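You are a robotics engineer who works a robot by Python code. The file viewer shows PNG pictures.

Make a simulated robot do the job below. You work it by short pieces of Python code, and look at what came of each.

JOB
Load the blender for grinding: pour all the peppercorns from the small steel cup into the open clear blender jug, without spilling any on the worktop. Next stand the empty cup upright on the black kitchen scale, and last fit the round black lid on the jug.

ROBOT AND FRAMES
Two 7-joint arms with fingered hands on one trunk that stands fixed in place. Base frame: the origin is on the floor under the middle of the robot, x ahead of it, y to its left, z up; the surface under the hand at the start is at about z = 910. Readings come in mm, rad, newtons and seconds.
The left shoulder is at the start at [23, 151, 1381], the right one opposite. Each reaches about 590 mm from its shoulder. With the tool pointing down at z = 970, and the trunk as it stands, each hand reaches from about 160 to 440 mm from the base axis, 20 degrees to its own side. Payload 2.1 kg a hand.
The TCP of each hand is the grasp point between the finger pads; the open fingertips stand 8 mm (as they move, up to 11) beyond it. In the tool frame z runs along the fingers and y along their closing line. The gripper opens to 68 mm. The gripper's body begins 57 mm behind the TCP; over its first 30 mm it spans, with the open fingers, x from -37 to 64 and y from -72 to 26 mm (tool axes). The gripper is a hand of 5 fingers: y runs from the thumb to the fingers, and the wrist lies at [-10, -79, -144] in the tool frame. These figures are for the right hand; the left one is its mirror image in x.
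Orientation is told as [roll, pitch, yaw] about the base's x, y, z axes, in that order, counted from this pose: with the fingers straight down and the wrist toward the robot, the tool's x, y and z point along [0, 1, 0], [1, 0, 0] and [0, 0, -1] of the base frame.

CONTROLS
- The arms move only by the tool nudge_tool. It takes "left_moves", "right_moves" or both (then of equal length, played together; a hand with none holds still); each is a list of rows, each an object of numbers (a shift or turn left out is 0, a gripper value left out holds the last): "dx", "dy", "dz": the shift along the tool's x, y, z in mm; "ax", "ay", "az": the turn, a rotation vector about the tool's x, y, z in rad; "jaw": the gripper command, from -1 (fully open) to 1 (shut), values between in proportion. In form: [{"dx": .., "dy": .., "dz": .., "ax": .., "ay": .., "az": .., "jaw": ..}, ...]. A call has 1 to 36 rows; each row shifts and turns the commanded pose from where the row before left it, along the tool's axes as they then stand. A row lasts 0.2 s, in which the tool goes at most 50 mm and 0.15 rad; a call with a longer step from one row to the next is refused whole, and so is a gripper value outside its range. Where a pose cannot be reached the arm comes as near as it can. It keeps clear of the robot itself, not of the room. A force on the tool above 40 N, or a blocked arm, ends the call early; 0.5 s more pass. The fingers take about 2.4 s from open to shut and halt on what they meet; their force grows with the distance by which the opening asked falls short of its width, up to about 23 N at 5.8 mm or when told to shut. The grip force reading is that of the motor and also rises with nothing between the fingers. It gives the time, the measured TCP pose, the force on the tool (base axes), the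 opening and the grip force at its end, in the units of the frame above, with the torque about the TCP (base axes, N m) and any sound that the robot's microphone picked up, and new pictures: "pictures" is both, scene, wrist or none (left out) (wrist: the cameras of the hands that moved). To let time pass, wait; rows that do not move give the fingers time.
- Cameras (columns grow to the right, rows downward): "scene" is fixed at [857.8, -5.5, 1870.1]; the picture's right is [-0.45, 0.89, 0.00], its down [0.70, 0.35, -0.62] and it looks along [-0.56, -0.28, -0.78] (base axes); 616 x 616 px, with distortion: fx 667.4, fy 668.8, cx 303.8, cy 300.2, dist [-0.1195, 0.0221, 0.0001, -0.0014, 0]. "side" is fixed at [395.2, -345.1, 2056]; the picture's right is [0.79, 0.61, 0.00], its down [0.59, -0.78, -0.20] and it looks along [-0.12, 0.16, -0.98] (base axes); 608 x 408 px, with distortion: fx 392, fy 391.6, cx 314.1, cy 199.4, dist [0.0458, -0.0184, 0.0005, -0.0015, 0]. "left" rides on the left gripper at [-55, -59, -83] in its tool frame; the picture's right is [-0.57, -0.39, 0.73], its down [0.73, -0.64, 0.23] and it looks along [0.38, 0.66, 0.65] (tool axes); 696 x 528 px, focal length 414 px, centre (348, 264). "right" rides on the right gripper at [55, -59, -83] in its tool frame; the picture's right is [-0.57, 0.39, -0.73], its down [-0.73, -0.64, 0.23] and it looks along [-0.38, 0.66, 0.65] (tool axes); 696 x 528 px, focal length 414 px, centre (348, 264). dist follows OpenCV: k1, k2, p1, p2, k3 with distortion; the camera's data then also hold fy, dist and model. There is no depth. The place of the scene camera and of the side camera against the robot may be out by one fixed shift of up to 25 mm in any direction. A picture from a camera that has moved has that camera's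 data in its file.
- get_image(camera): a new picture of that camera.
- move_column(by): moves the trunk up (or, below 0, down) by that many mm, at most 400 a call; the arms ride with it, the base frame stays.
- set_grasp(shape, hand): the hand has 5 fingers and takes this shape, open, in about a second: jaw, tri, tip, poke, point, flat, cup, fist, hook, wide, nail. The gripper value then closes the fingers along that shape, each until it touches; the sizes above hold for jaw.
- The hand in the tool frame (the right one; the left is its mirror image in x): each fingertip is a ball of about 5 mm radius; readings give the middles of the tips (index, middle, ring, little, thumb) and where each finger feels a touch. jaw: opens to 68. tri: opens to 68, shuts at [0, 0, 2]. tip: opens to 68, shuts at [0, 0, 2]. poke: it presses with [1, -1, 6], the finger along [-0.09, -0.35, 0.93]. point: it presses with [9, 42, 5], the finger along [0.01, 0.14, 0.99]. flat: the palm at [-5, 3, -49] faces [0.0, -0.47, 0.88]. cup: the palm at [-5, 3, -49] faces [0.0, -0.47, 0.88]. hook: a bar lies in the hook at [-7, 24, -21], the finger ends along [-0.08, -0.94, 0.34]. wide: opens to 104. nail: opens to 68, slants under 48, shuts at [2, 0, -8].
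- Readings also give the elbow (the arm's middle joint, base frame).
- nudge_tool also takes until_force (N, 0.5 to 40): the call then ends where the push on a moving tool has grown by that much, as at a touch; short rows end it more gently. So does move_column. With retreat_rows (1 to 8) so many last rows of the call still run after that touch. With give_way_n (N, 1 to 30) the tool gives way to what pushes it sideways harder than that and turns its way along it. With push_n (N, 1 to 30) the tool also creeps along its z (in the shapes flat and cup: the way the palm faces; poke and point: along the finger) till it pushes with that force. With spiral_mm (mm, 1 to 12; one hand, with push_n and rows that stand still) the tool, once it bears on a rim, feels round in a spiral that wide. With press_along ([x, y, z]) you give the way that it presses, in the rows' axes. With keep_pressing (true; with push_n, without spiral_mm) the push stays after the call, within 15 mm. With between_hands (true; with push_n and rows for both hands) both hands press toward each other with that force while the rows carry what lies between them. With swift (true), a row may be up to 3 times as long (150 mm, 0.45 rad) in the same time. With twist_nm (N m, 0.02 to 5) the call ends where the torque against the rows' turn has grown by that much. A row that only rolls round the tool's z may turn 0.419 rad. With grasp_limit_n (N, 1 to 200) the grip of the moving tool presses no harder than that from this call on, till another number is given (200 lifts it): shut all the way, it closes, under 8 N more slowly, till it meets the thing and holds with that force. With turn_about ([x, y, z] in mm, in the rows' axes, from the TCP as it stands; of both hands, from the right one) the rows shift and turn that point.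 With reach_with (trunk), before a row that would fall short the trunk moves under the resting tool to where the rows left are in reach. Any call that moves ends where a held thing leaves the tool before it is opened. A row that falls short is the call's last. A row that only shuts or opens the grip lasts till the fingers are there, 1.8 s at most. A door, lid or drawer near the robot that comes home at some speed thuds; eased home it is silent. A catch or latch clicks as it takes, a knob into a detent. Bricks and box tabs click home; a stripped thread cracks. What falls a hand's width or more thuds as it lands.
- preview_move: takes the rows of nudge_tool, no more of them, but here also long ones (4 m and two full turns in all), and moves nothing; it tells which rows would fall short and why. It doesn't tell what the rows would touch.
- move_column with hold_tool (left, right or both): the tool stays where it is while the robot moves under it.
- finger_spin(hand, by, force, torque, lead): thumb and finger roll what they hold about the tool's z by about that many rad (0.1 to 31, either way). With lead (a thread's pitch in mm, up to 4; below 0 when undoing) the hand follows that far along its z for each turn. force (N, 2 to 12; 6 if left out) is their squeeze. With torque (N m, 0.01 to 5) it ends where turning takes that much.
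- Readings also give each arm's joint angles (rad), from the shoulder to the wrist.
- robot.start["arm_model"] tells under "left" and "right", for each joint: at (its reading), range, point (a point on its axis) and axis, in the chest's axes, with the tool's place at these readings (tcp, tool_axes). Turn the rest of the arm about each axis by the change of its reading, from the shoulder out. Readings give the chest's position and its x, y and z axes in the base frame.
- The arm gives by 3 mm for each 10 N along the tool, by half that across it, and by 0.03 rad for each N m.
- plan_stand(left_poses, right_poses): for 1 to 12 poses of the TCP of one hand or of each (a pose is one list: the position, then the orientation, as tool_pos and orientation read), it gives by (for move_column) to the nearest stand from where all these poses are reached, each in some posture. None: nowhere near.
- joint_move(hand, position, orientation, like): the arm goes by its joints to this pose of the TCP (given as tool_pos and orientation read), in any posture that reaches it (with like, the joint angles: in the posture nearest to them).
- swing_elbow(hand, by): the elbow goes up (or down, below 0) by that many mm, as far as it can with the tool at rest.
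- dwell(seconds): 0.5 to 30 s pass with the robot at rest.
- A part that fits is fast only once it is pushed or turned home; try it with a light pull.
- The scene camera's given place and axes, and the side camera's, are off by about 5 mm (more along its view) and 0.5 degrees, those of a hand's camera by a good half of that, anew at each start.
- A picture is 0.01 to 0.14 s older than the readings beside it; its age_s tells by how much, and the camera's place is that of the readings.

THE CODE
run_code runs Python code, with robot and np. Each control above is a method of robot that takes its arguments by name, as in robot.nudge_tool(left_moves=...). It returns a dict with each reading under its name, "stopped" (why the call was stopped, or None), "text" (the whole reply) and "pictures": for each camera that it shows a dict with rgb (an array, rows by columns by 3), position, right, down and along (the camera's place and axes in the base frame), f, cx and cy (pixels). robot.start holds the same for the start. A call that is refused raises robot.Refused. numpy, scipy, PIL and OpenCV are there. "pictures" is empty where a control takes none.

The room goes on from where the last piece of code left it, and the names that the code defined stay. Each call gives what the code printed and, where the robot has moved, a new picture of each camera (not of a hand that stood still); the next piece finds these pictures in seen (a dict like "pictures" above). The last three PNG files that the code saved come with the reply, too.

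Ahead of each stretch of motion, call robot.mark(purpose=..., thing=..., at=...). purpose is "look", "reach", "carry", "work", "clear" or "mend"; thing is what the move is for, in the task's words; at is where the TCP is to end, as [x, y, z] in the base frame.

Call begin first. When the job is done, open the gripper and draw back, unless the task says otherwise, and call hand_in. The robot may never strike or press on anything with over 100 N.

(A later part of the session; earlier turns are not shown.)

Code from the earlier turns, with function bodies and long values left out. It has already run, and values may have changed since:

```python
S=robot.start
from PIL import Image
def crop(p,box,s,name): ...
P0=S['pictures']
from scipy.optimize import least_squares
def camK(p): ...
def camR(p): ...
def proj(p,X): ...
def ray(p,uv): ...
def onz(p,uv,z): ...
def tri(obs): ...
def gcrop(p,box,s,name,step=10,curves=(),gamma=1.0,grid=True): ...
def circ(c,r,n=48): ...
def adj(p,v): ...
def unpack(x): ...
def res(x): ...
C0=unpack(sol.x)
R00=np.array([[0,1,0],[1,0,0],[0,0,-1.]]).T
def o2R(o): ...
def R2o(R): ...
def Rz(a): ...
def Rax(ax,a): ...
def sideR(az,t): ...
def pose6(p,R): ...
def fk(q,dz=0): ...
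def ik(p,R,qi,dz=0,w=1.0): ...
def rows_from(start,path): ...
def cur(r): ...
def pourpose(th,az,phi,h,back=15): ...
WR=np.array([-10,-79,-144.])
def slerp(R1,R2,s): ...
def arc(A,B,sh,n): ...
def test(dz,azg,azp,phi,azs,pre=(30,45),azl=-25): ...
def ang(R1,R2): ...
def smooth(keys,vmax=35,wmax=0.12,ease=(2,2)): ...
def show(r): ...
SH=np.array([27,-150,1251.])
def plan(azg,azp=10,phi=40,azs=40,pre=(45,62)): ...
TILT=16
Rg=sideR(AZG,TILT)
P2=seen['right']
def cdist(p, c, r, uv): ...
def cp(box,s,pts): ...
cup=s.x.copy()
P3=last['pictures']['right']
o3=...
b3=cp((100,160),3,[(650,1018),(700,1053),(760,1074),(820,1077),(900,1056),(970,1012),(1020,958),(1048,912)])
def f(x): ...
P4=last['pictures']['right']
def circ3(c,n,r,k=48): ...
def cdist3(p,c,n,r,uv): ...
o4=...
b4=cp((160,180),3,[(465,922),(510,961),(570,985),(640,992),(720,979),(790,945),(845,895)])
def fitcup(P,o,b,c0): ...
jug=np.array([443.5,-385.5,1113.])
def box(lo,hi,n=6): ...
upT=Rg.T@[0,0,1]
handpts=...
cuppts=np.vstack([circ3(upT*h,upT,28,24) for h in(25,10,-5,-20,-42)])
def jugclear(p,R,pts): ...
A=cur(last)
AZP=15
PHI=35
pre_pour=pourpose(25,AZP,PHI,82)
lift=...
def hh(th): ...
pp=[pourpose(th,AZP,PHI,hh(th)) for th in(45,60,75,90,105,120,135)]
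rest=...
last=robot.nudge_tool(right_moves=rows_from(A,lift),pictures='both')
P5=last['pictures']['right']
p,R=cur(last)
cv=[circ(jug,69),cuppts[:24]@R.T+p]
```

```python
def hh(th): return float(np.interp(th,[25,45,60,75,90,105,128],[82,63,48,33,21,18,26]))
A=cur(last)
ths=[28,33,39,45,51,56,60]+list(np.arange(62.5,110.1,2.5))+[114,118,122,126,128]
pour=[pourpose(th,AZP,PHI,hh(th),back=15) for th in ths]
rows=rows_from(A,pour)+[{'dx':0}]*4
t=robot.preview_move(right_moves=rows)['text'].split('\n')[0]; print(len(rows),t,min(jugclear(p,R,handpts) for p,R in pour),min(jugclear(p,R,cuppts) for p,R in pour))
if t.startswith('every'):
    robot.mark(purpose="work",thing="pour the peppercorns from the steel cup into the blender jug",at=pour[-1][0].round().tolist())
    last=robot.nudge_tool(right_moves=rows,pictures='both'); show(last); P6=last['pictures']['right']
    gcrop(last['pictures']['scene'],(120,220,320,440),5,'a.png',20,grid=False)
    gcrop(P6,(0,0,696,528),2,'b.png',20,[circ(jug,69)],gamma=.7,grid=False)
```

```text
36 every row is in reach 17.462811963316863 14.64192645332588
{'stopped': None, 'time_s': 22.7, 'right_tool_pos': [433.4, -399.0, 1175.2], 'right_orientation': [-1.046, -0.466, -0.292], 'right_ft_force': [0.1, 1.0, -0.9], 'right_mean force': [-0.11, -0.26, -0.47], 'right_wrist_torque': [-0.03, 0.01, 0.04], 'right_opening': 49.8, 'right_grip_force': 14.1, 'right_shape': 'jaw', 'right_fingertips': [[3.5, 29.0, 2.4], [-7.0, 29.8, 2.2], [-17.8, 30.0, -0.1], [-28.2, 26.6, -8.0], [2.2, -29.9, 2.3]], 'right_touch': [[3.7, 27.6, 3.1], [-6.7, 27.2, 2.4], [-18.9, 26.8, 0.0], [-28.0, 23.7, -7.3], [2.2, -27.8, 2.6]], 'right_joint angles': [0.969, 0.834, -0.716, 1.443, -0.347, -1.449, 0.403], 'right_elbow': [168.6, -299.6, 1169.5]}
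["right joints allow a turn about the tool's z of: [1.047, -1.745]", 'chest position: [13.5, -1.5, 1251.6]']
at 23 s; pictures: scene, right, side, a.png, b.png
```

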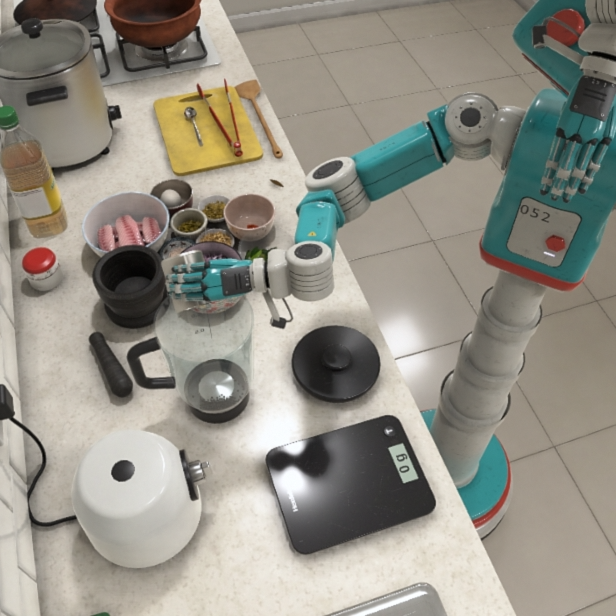

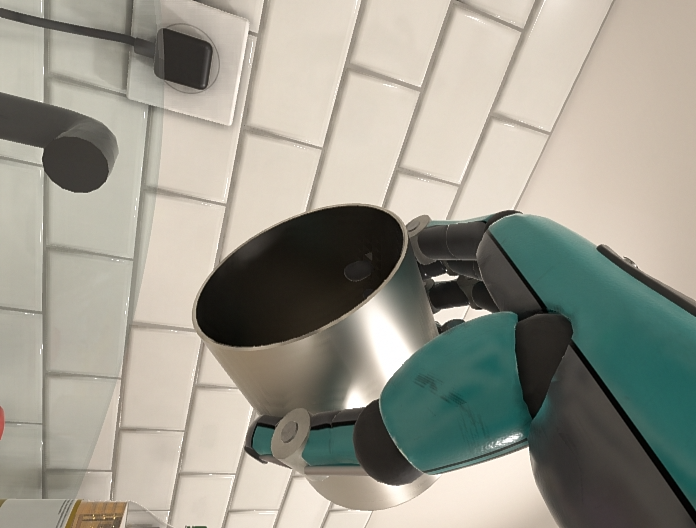

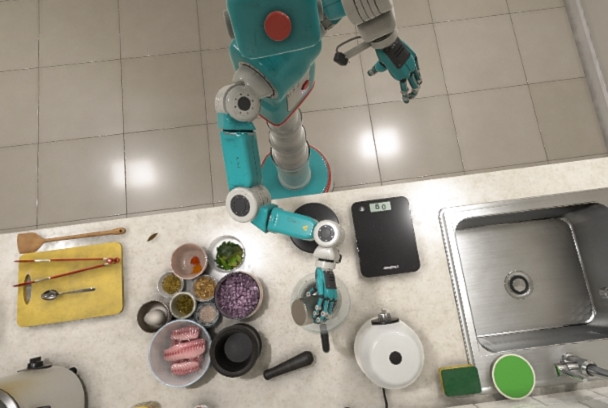

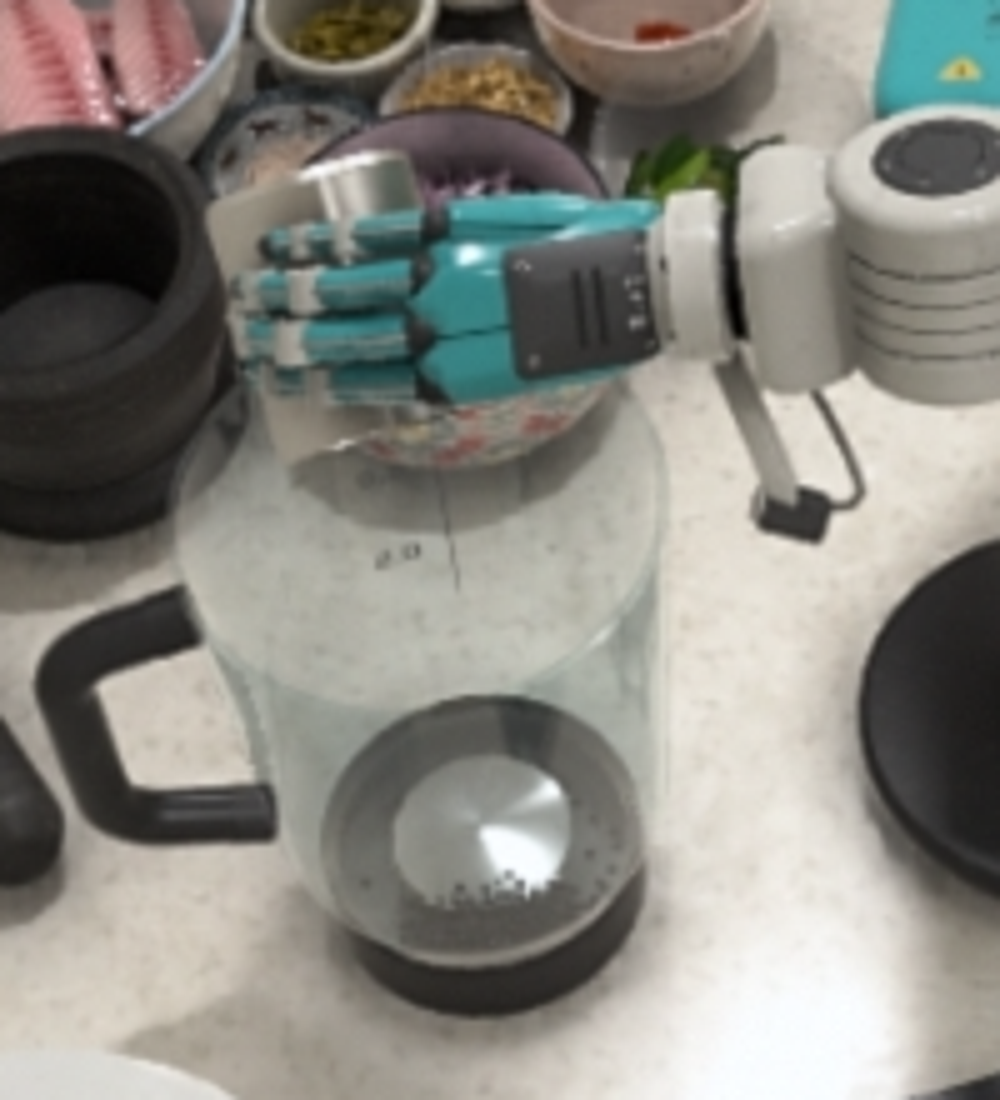

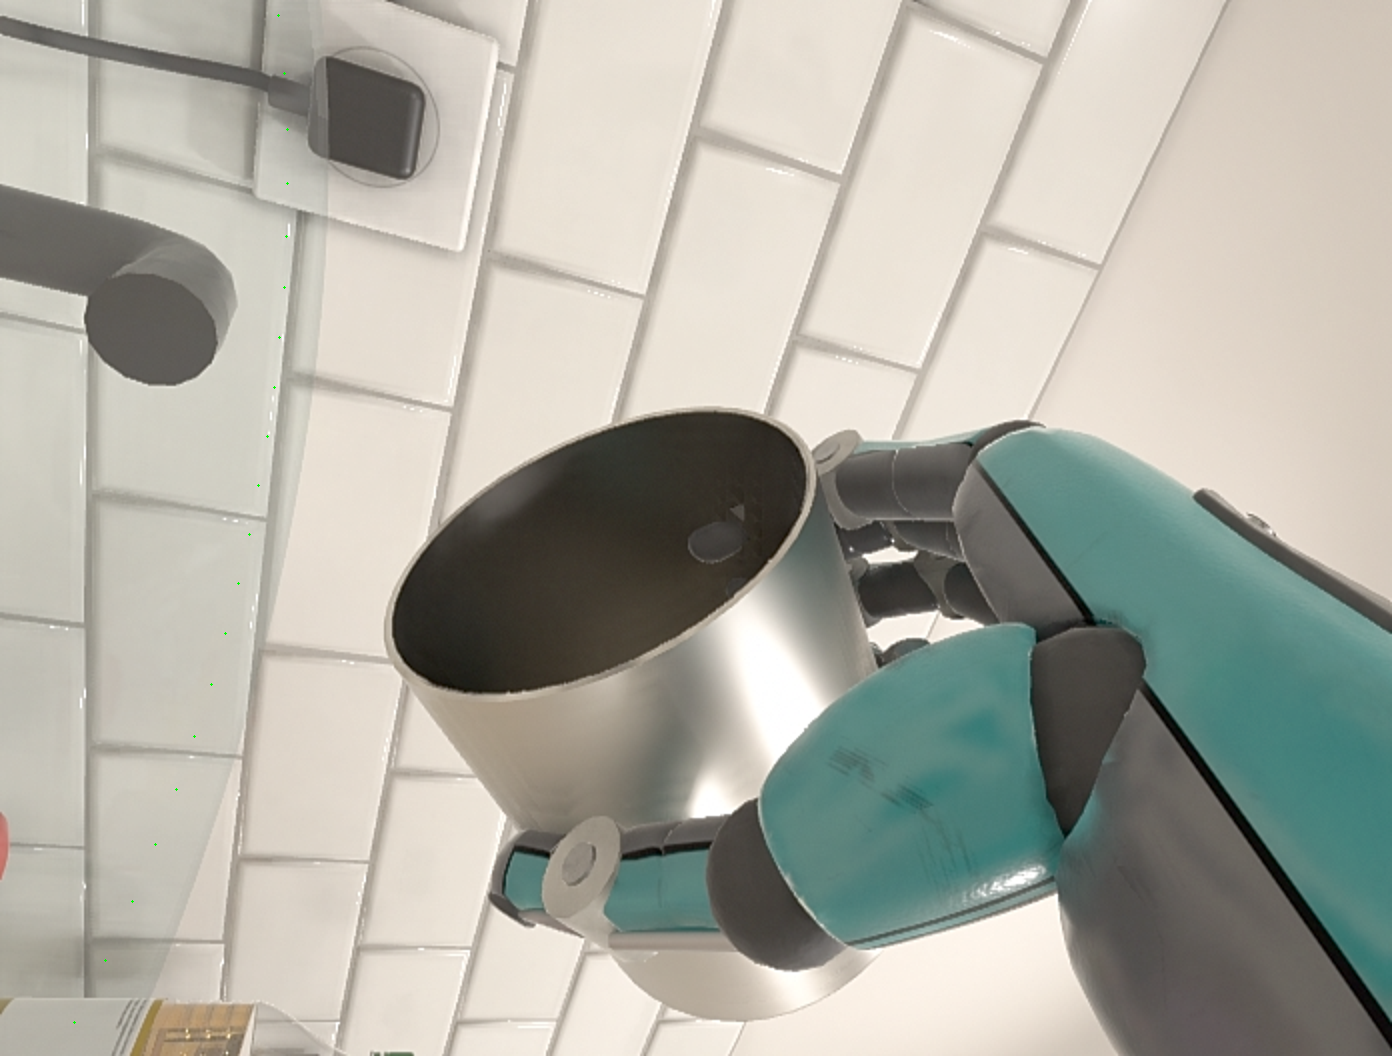

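```python
jug=np.array([443.5,-385.5,1117.])
A=cur(last)
mid=(np.array([438,-368,1200.]),pourpose(40,AZP,PHI,60)[1])
un=smooth([A,(np.array([434,-390,1190.]),pourpose(85,AZP,PHI,60)[1]),mid],30,0.14,(1,1))
print(len(un),min(jugclear(p,R,handpts) for p,R in un),min(jugclear(p,R,cuppts) for p,R in un))
robot.mark(purpose="carry",thing="empty steel cup to the kitchen scale",at=[488,-133,966])
last=robot.nudge_tool(right_moves=rows_from(A,un),pictures='both'); show(last); P7=last['pictures']['right']
gcrop(last['pictures']['scene'],(150,240,260,340),9,'a.png',20,grid=False,gamma=.5)
gcrop(P7,(0,0,696,528),2,'b.png',20,[circ(jug,69)],gamma=1,grid=False)
```

```text
13 18.928720237828134 44.71710800842742
{'stopped': None, 'time_s': 25.8, 'right_tool_pos': [436.4, -367.6, 1200.5], 'right_orientation': [0.688, -0.377, -1.192], 'right_ft_force': [-0.9, 0.3, -1.3], 'right_wrist_torque': [-0.02, 0.01, -0.01], 'right_opening': 49.8, 'right_grip_force': 13.7, 'right_shape': 'jaw', 'right_fingertips': [[3.5, 29.0, 2.4], [-7.0, 29.8, 2.2], [-17.8, 30.0, -0.1], [-28.2, 26.6, -8.0], [2.2, -29.9, 2.3]], 'right_touch': [[3.6, 27.7, 1.3], [-6.6, 27.1, 1.8], [-18.5, 26.8, -0.4], [-27.9, 24.0, -7.0], [0.9, -28.5, 2.3]], 'right_joint angles': [0.686, 0.801, -0.01, 1.742, 0.154, -1.33, 1.251], 'right_elbow': [139.3, -305.7, 1145.9]}
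["right joints allow a turn about the tool's z of: [1.92, -1.047]", 'chest position: [13.4, -3.3, 1249.8]']
at 26 s; pictures: scene, right, side, a.png, b.png
```

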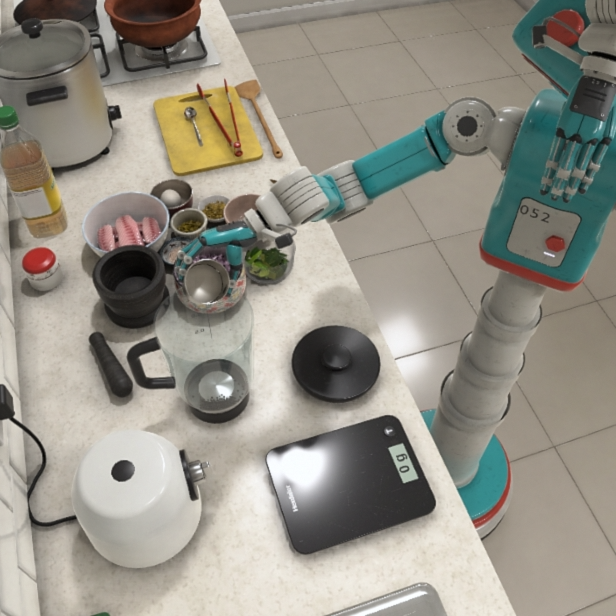

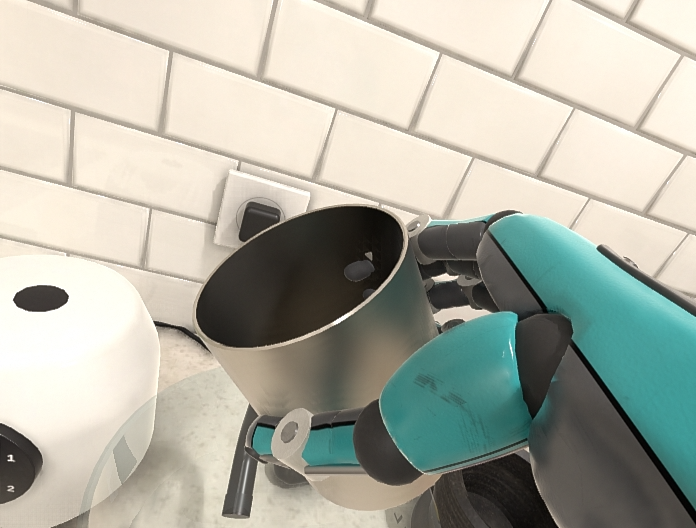

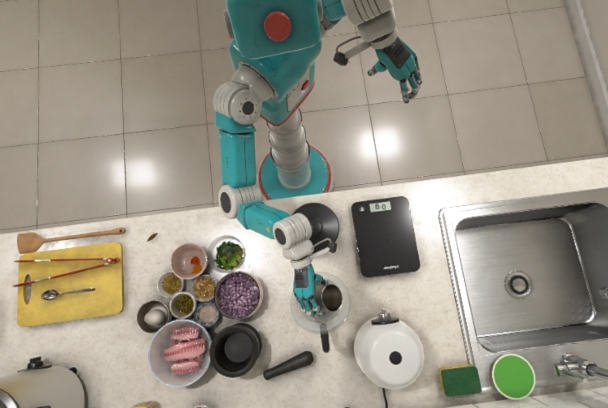

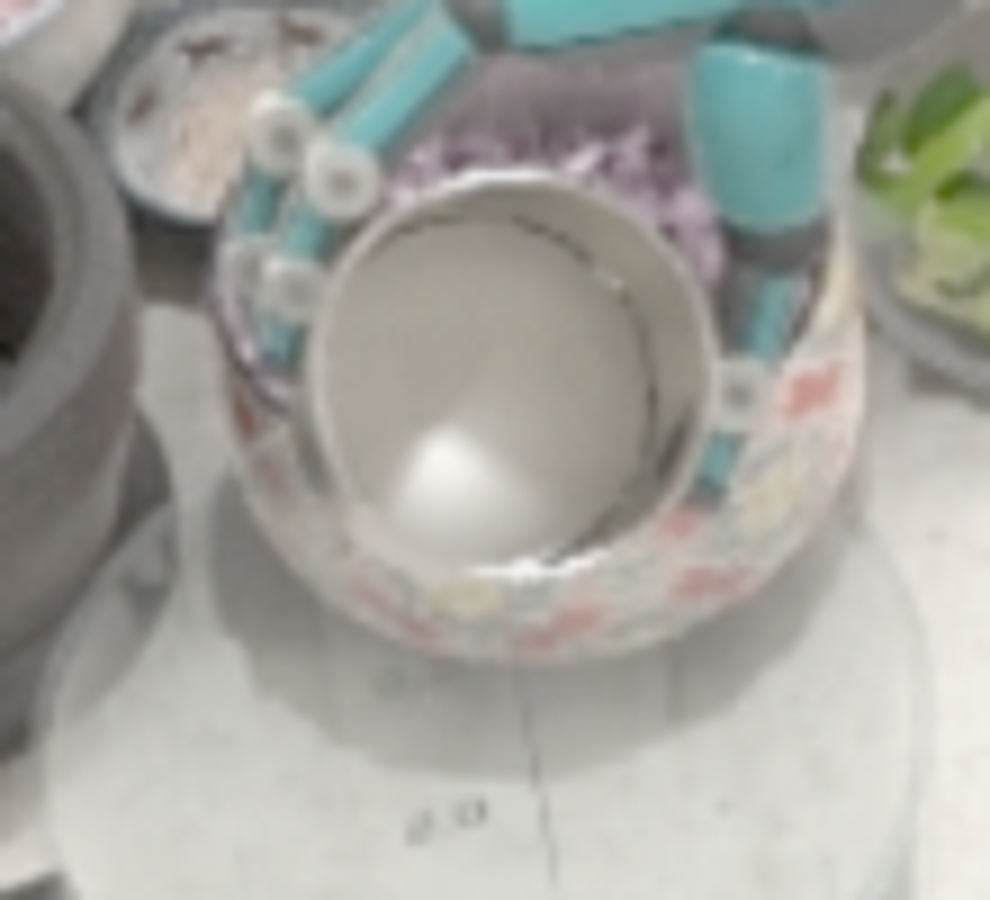

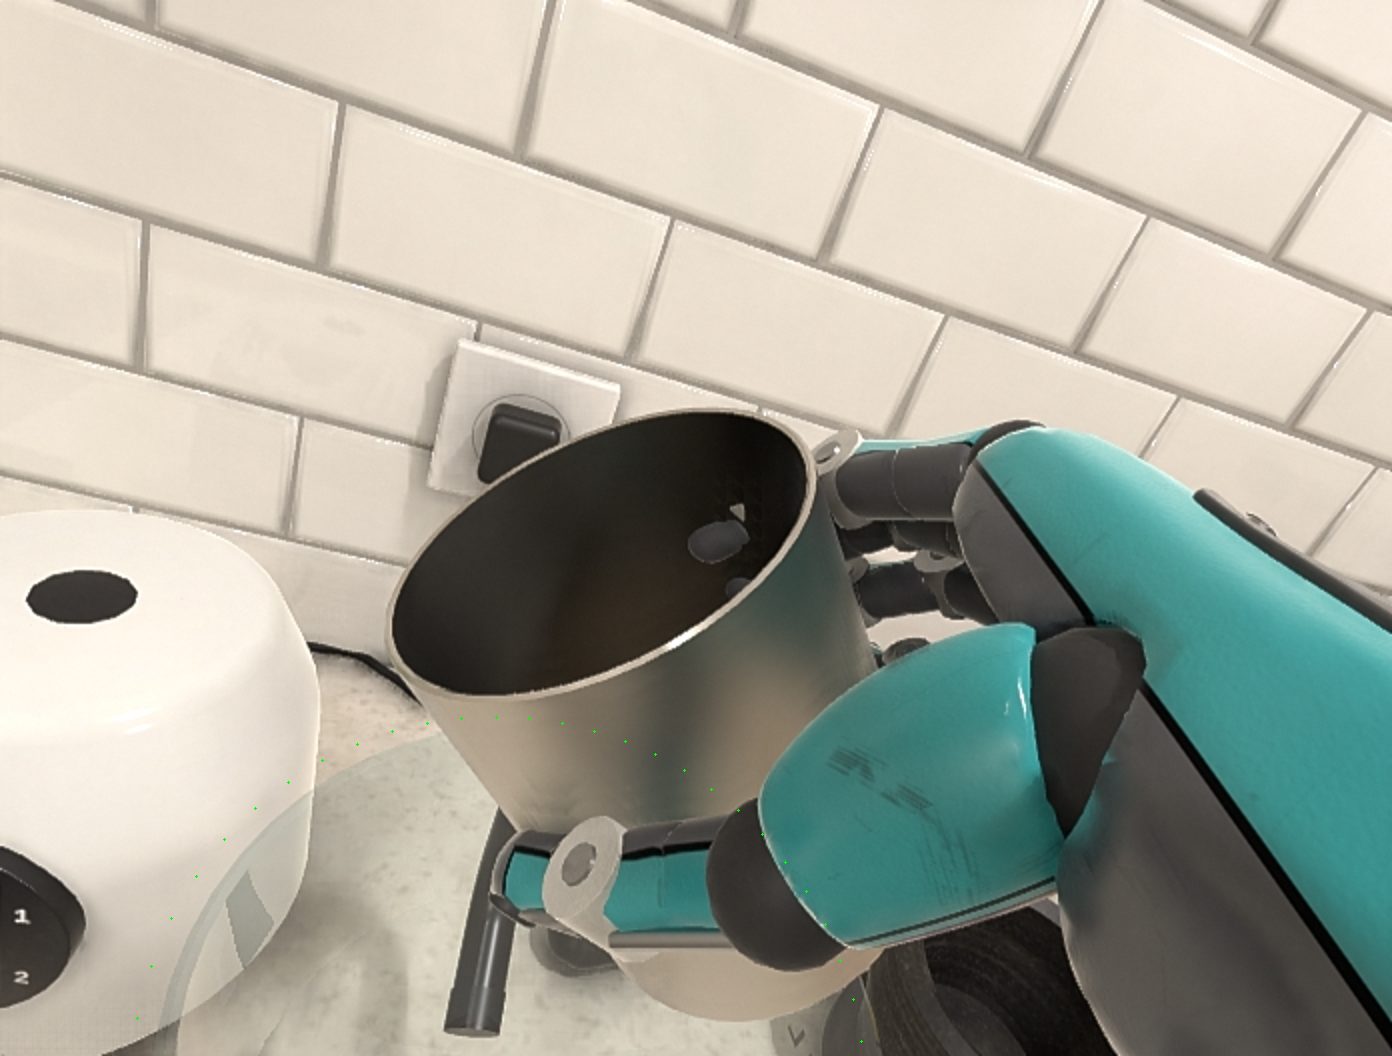

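```python
jug=np.array([443.5,-385.5,1115.])
A=cur(last)
def scalepath(azs):
    fs=Rz(azs)@[1,0,0]; Rs=Rax(fs,-1.2)@sideR(azs,TILT); sc=np.array([487,-130,974.])
    return smooth([A,(np.array([450,-290,1192.]),slerp(A[1],Rs,.45)),(np.array([474,-185,1115.]),slerp(A[1],Rs,.92)),(sc+[-2,-7,45],Rs),(sc,Rs)],35,0.13,(1,3)),Rs,fs,sc
for azs in(35,42,50):
    tos,Rs,fs,sc=scalepath(azs)
    for azl in(-35,-22,-10):
        Rl=Rz(azl)@R00
        rest=[(sc-[0,0,12],Rs),(sc-45*fs+[0,0,35],Rs),(np.array([308,-238,1000]),Rl),(np.array([308,-238,936]),Rl),(np.array([330,-260,1160]),Rl),(np.array([443,-386,1170]),Rl),(np.array([443,-386,1115]),Rl)]
        print(azs,azl,len(tos),min(jugclear(p,R,handpts) for p,R in tos).round(),min(jugclear(p,R,cuppts) for p,R in tos).round(),robot.preview_move(right_moves=rows_from(A,tos+rest))['text'].split('\n')[0][:170])
```

```text
35 -35 13 37.0 34.0 every row is in reach
35 -22 13 37.0 34.0 every row is in reach
35 -10 13 37.0 34.0 every row is in reach
42 -35 14 35.0 34.0 every row is in reach
42 -22 14 35.0 34.0 every row is in reach
42 -10 14 35.0 34.0 every row is in reach
50 -35 14 34.0 34.0 every row is in reach
50 -22 14 34.0 34.0 every row is in reach
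50 -10 14 34.0 34.0 every row is in reach
at 26 s; pictures: scene, side
```

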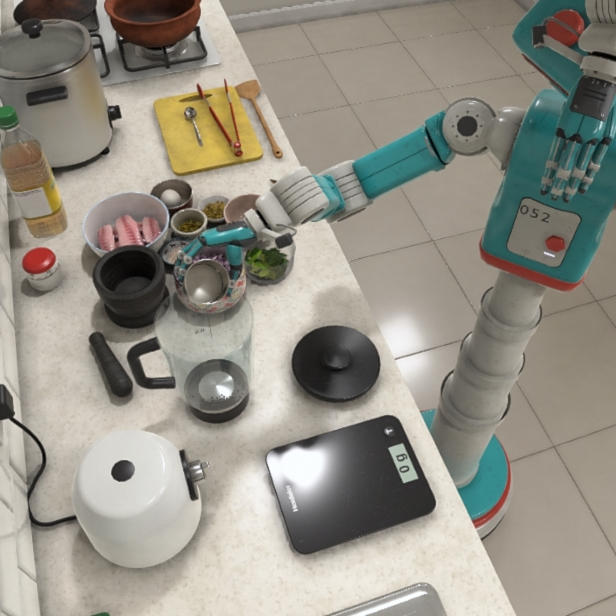

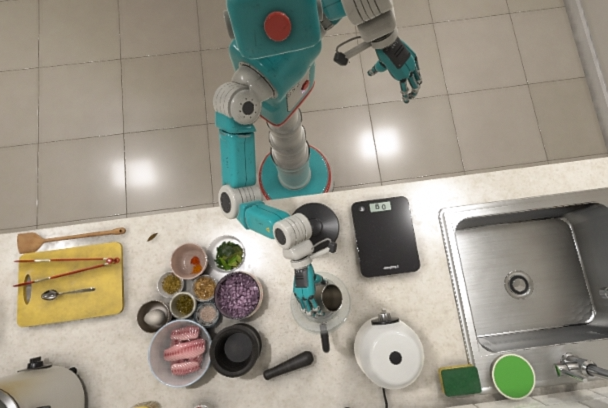

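```python
tos,Rs,fs,sc=scalepath(42)
robot.mark(purpose="carry",thing="empty steel cup to the kitchen scale",at=[487,-130,965])
last=robot.nudge_tool(right_moves=rows_from(A,tos)); show(last)
if not last['stopped']:
    A=cur(last)
    last=robot.nudge_tool(right_moves=rows_from(A,[(A[0]-[0,0,2.5*i],A[1]) for i in range(1,9)]),until_force=2.5,pictures='both'); show(last)
    P8=last['pictures']['right']
    gcrop(last['pictures']['scene'],(250,330,450,560),5,'a.png',20,grid=False,gamma=.7)
```

```text
{'stopped': None, 'time_s': 29.6, 'right_tool_pos': [486.3, -132.3, 976.7], 'right_orientation': [1.29, -0.026, -0.838], 'right_ft_force': [-0.6, -0.4, -0.3], 'right_wrist_torque': [0.02, 0.0, 0.02], 'right_opening': 49.8, 'right_grip_force': 14.2, 'right_shape': 'jaw', 'right_fingertips': [[3.5, 29.0, 2.4], [-7.0, 29.8, 2.2], [-17.8, 30.0, -0.1], [-28.2, 26.6, -8.0], [2.2, -29.9, 2.3]], 'right_touch': [[3.8, 27.8, 3.1], [-6.6, 26.6, 1.9], [-17.6, 26.3, -0.3], [-27.8, 24.1, -7.6], [1.2, -28.0, 1.8]], 'right_joint angles': [0.396, 0.122, -0.133, 1.098, 0.182, -0.079, 1.358], 'right_elbow': [131.1, -176.2, 1056.3]}
["right joints allow a turn about the tool's z of: [1.92, -0.524]", 'chest position: [10.8, -1.0, 1252.6]']
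{'stopped': "stopped in row 5 (right hand): the force on the tool changed by as much as was asked; the commanded pose now lies on the row's line, as far along as the tool got", 'time_s': 31.1, 'right_tool_pos': [487.8, -131.3, 969.1], 'right_orientation': [1.29, -0.026, -0.838], 'right_ft_force': [-0.1, 1.2, 0.6], 'right_wrist_torque': [-0.03, 0.03, 0.03], 'right_opening': 50.0, 'right_grip_force': 14.1, 'right_shape': 'jaw', 'right_fingertips': [[4.5, 30.1, 3.8], [-7.0, 30.1, 1.9], [-17.8, 30.0, -0.1], [-28.2, 26.6, -8.0], [2.2, -29.9, 2.3]], 'right_touch': [[4.2, 26.7, 1.8], [-7.0, 26.8, 1.9], [-17.9, 27.0, -0.7], [-27.8, 23.7, -7.2], [1.9, -28.1, 2.1]], 'right_joint angles': [0.415, 0.119, -0.145, 1.028, 0.188, -0.026, 1.356], 'right_elbow': [133.4, -174.7, 1056.5]}
["right joints allow a turn about the tool's z of: [1.92, -0.524]", 'chest position: [10.5, -0.8, 1252.6]', "stopped in row 5 (right hand): the force on the tool changed by as much as was asked; the commanded pose now lies on the row's line, as far along as the tool got"]
at 31 s; pictures: scene, right, side, a.png
```

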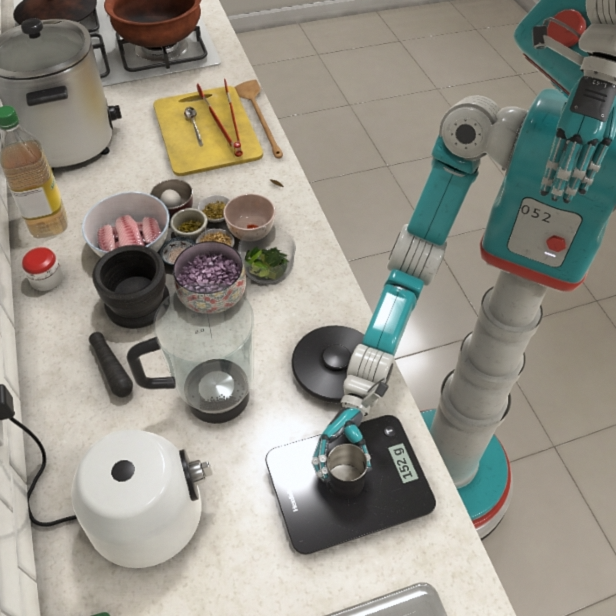

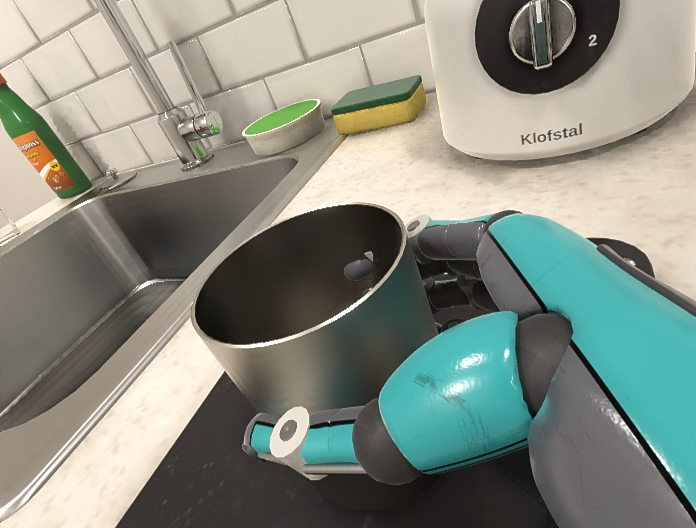

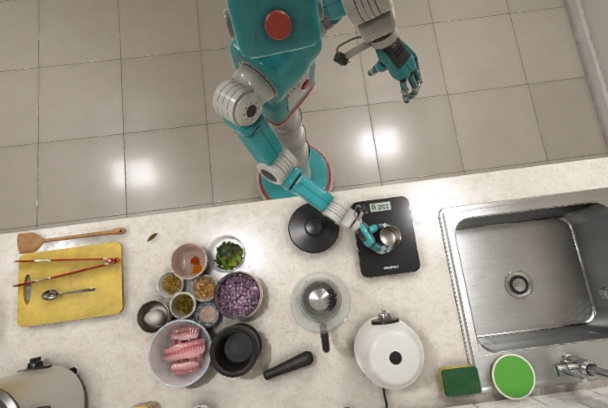

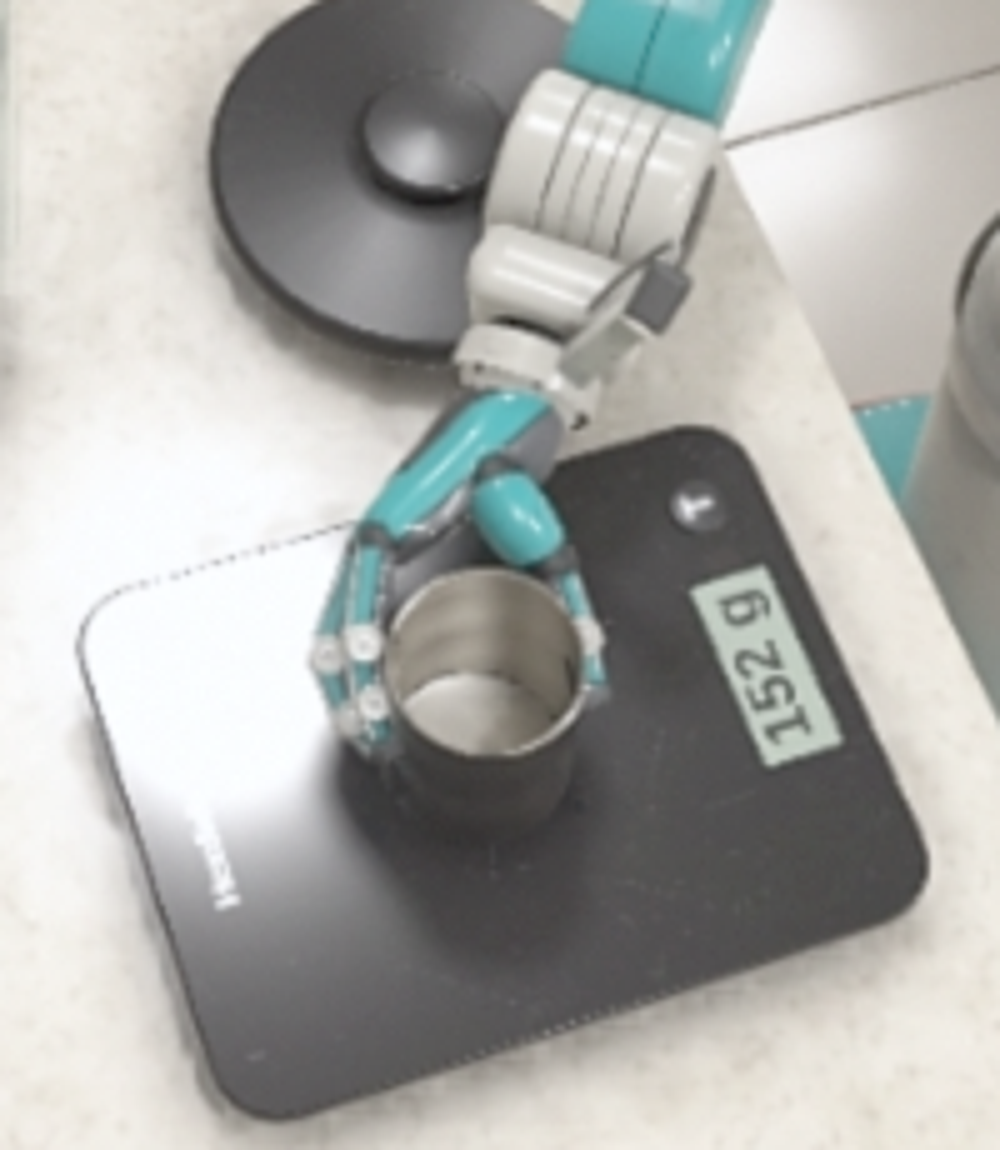

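```python
L=np.array([309.5,-238.])
cv=[circ([*L,943],23),circ([*L,936],24),circ([*L,929],72),circ([*L,921],74),circ([*L,910],64)]
gcrop(P3,(0,280,260,528),4,'a.png',20,cv,gamma=.5,grid=False)
gcrop(P2,(0,340,260,528),4,'b.png',20,cv,gamma=.5,grid=False)
gcrop(C0['scene'],(280,310,395,415),9,'c.png',20,cv,gamma=.5,grid=False)
```

```text
at 31 s; pictures: a.png, b.png, c.png
```

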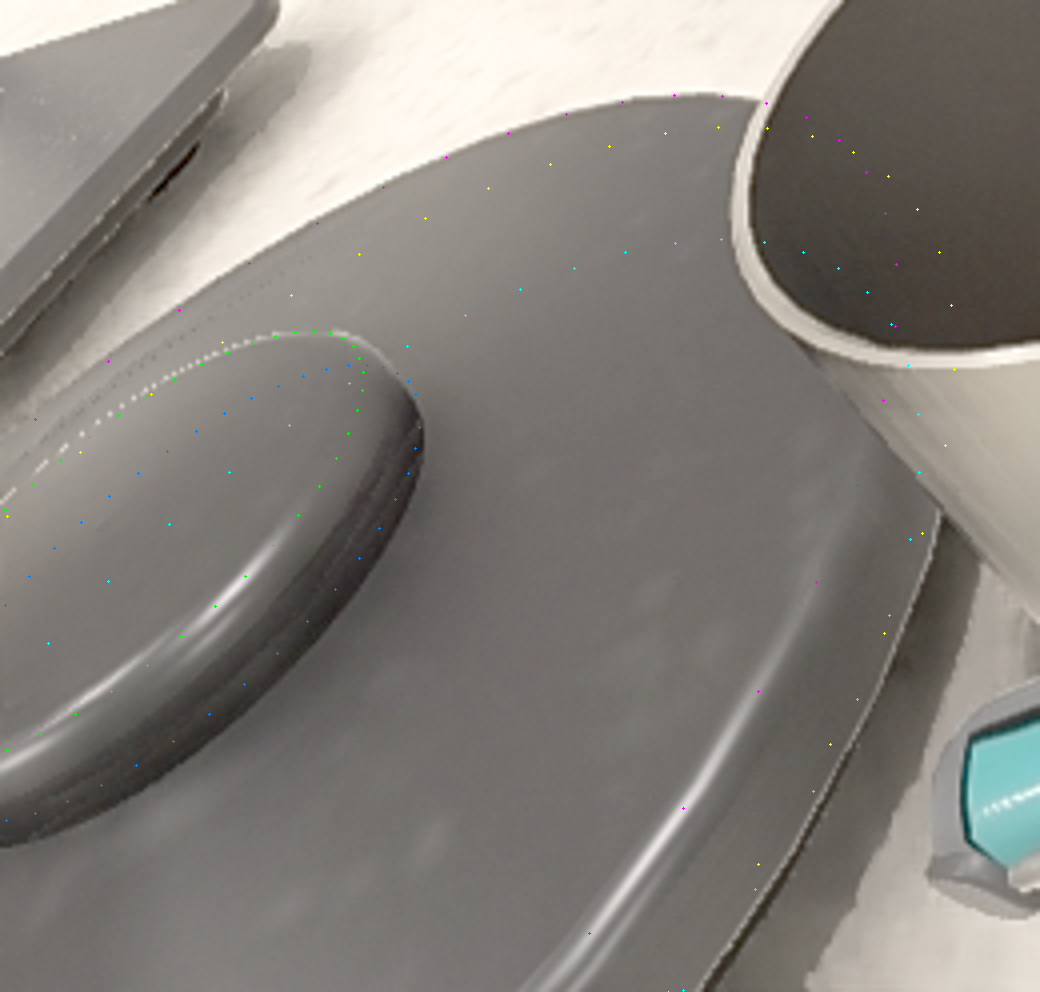

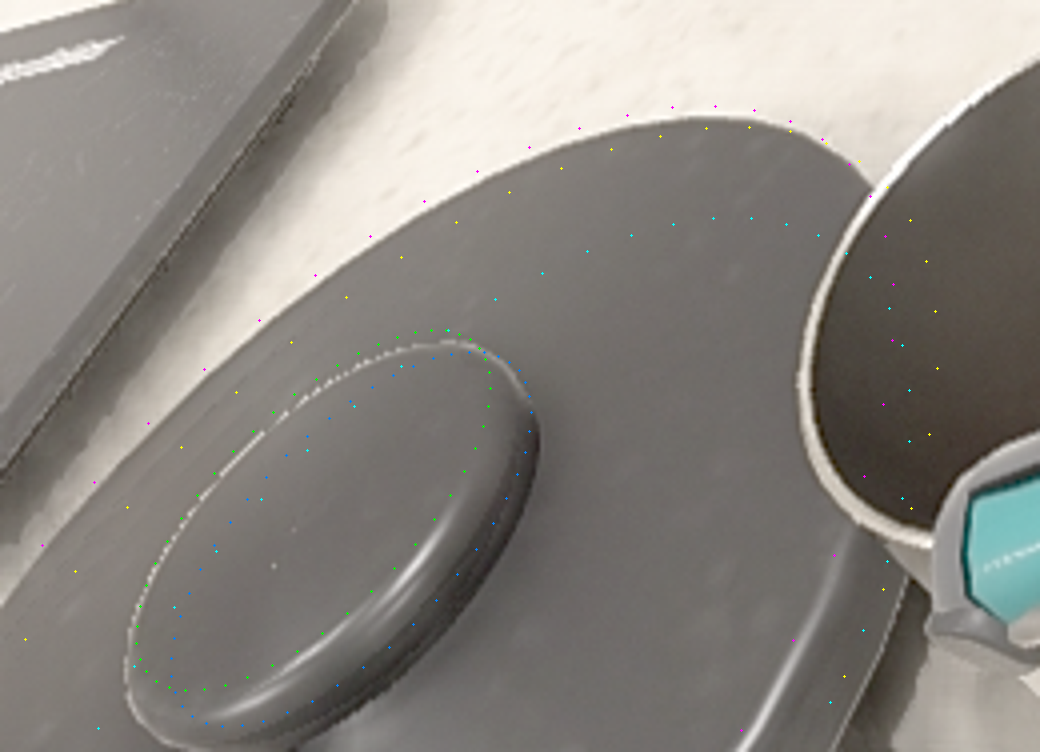

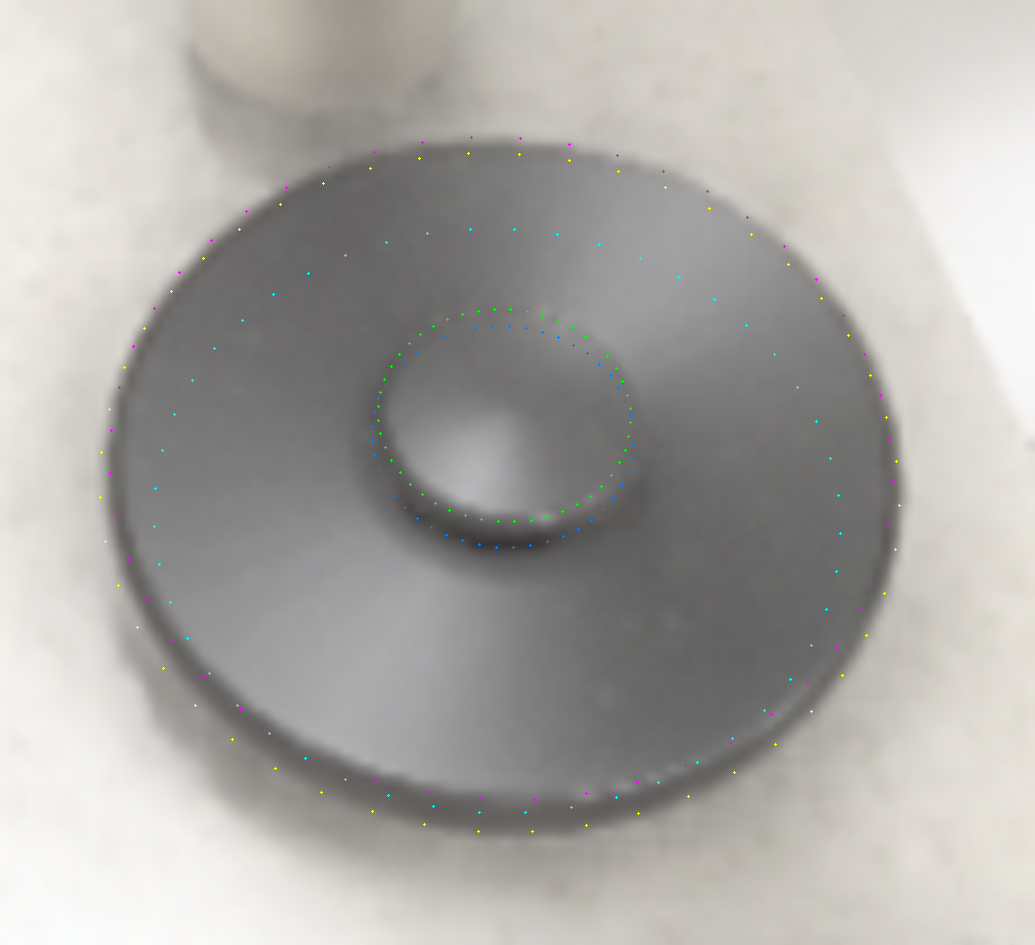

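```python
A=cur(last); AZL=-30; Rl=Rz(AZL)@R00
L=np.array([308.8,-237.8]); gl=np.array([*L,938.])+3.5*Rl[:,0]
k1=(A[0]-22*fs+[0,0,12],A[1]); k2=(A[0]-48*fs+[0,0,36],A[1]); above=(gl+[0,0,42],Rl)
path=smooth([A,k1,k2,(np.array([372,-212,1022.]),slerp(A[1],Rl,.55)),(gl+[8,0,62],slerp(A[1],Rl,.96)),above],28,0.13,(2,2))
cupw=np.array([489,-133])
for p,R in path:
    X=np.array(S['right_fingertips'])@R.T+p; H=handpts@R.T+p
    print(p.round(),(np.linalg.norm(X[:,:2]-cupw,axis=1)-28).round(),H[:,2].min().round(),round(jugclear(p,R,handpts)),np.linalg.norm(p+R@WR-SH).round())
rest=[(gl,Rl),(np.array([330,-260,1160]),Rl),(np.array([443,-386,1170]),Rl),(np.array([443,-386,1115]),Rl)]
t=robot.preview_move(right_moves=rows_from(A,path+rest))['text'].split('\n')[0]; print(t)
if t.startswith('every'):
    robot.mark(purpose="clear",thing="empty steel cup",at=k2[0].round().tolist())
    last=robot.nudge_tool(right_moves=[{'jaw':-1}],pictures='none'); show(last)
    if last['right_opening']>65:
        robot.mark(purpose="reach",thing="round black lid",at=gl.round().tolist())
        last=robot.nudge_tool(right_moves=rows_from(A,path),pictures='both'); show(last); P9=last['pictures']['right']
```

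```text
[ 482. -137.  973.] [ 9. 10. 11. 16. 14.] 935.0 97 388.0
[ 471. -147.  982.] [13. 15. 18. 26. 19.] 943.0 88 375.0
[ 456. -160. 1000.] [25. 28. 32. 42. 30.] 961.0 79 354.0
[ 441. -173. 1016.] [41. 44. 49. 61. 47.] 978.0 71 331.0
[ 423. -184. 1024.] [57. 61. 68. 81. 67.] 987.0 65 310.0
[ 410. -192. 1026.] [68. 73. 81. 96. 83.] 990.0 60 296.0
[ 399. -198. 1025.] [ 78.  84.  93. 108.  96.] 991.0 57 285.0
[ 389. -203. 1023.] [ 87.  94. 104. 119. 109.] 992.0 57 277.0
[ 379. -208. 1022.] [ 95. 104. 114. 129. 121.] 994.0 57 270.0
[ 369. -214. 1022.] [105. 114. 125. 139. 134.] 997.0 58 263.0
[ 358. -219. 1023.] [115. 124. 136. 150. 147.] 1001.0 60 257.0
[ 347. -225. 1023.] [126. 136. 147. 160. 160.] 1005.0 62 251.0
[ 335. -231. 1020.] [137. 148. 159. 171. 175.] 1005.0 67 247.0
[ 321. -235. 1004.] [149. 160. 171. 182. 190.] 994.0 74 246.0
[ 314. -235.  988.] [155. 165. 176. 186. 197.] 980.0 78 249.0
[ 311. -235.  980.] [157. 167. 178. 188. 200.] 972.0 81 251.0
every row is in reach
{'stopped': None, 'time_s': 32.4, 'right_tool_pos': [487.6, -131.4, 968.7], 'right_orientation': [1.29, -0.026, -0.838], 'right_ft_force': [0.1, -0.9, -0.6], 'right_mean force': [-0.02, -0.08, 0.2], 'right_wrist_torque': [-0.03, -0.01, -0.01], 'right_opening': 66.5, 'right_grip_force': 0.0, 'right_shape': 'jaw', 'right_fingertips': [[4.0, 38.5, 2.6], [-7.4, 38.7, 2.9], [-18.0, 39.4, -0.3], [-28.1, 38.7, -13.1], [0.4, -38.6, 0.9]], 'right_joint angles': [0.415, 0.119, -0.145, 1.028, 0.188, -0.026, 1.356], 'right_elbow': [133.4, -174.7, 1056.5]}
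["right joints allow a turn about the tool's z of: [1.92, -0.524]", 'chest position: [10.7, -0.9, 1252.6]']
{'stopped': None, 'time_s': 36.0, 'right_tool_pos': [310.3, -235.6, 979.6], 'right_orientation': [0.006, 0.0, -0.514], 'right_ft_force': [-0.5, -0.4, -0.6], 'right_wrist_torque': [0.01, 0.01, -0.01], 'right_opening': 66.5, 'right_grip_force': 0.1, 'right_shape': 'jaw', 'right_fingertips': [[3.8, 37.5, 2.2], [-7.4, 38.7, 2.9], [-18.0, 39.4, -0.3], [-28.1, 38.7, -13.1], [0.4, -38.6, 0.9]], 'right_joint angles': [0.106, 0.88, -0.368, 2.14, 0.26, -1.47, 1.161], 'right_elbow': [60.1, -317.6, 1106.8]}
["right joints allow a turn about the tool's z of: [0.698, -4.014]", 'chest position: [11.1, -2.6, 1250.7]']
at 36 s; pictures: scene, right, side
```

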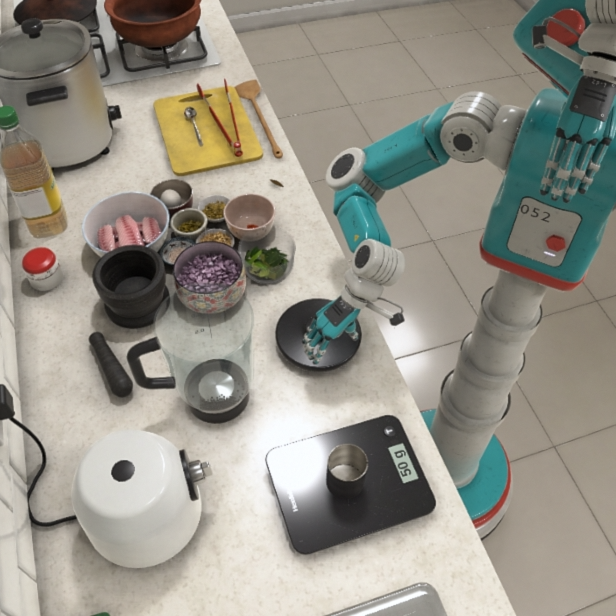

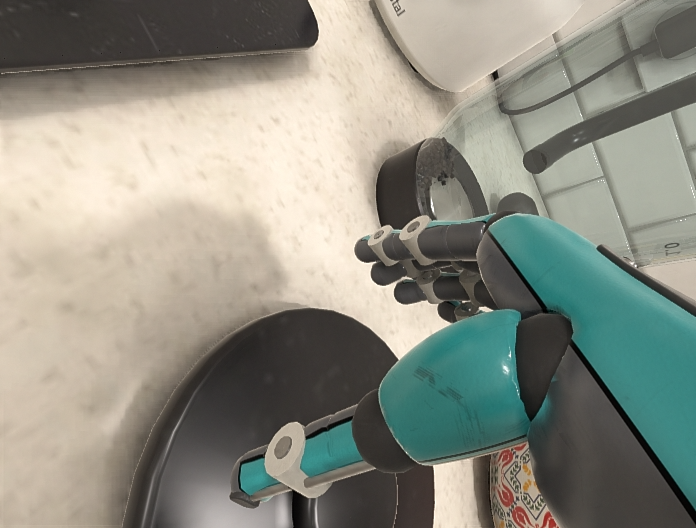

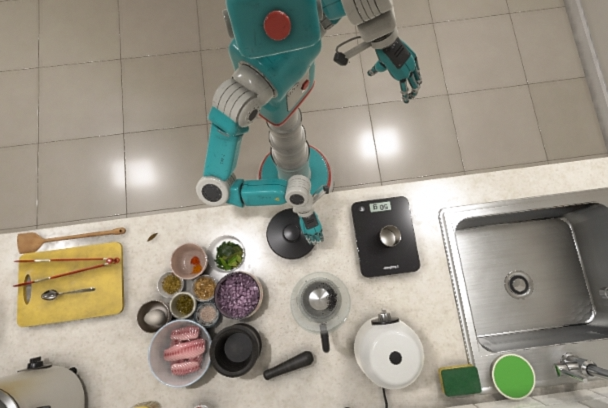

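```python
Cs=C0['scene']|{'rgb':seen['scene']['rgb']}; Cd=C0['side']|{'rgb':seen['side']['rgb']}
gcrop(Cs,(255,270,395,400),8,'a.png',10,gamma=.55)
gcrop(Cd,(250,190,345,275),11,'b.png',10,gamma=.55)
d1=np.abs(seen['scene']['rgb'].astype(int)-P0['scene']['rgb']).max(2); d2=np.abs(seen['side']['rgb'].astype(int)-P0['side']['rgb']).max(2)
D=np.zeros((616,616+608)); D[:,:616]=d1; D[:408,616:]=d2
Image.fromarray(np.clip(D*3,0,255).astype(np.uint8)).save('c.png')
```

```text
at 36 s; pictures: a.png, b.png, c.png
```

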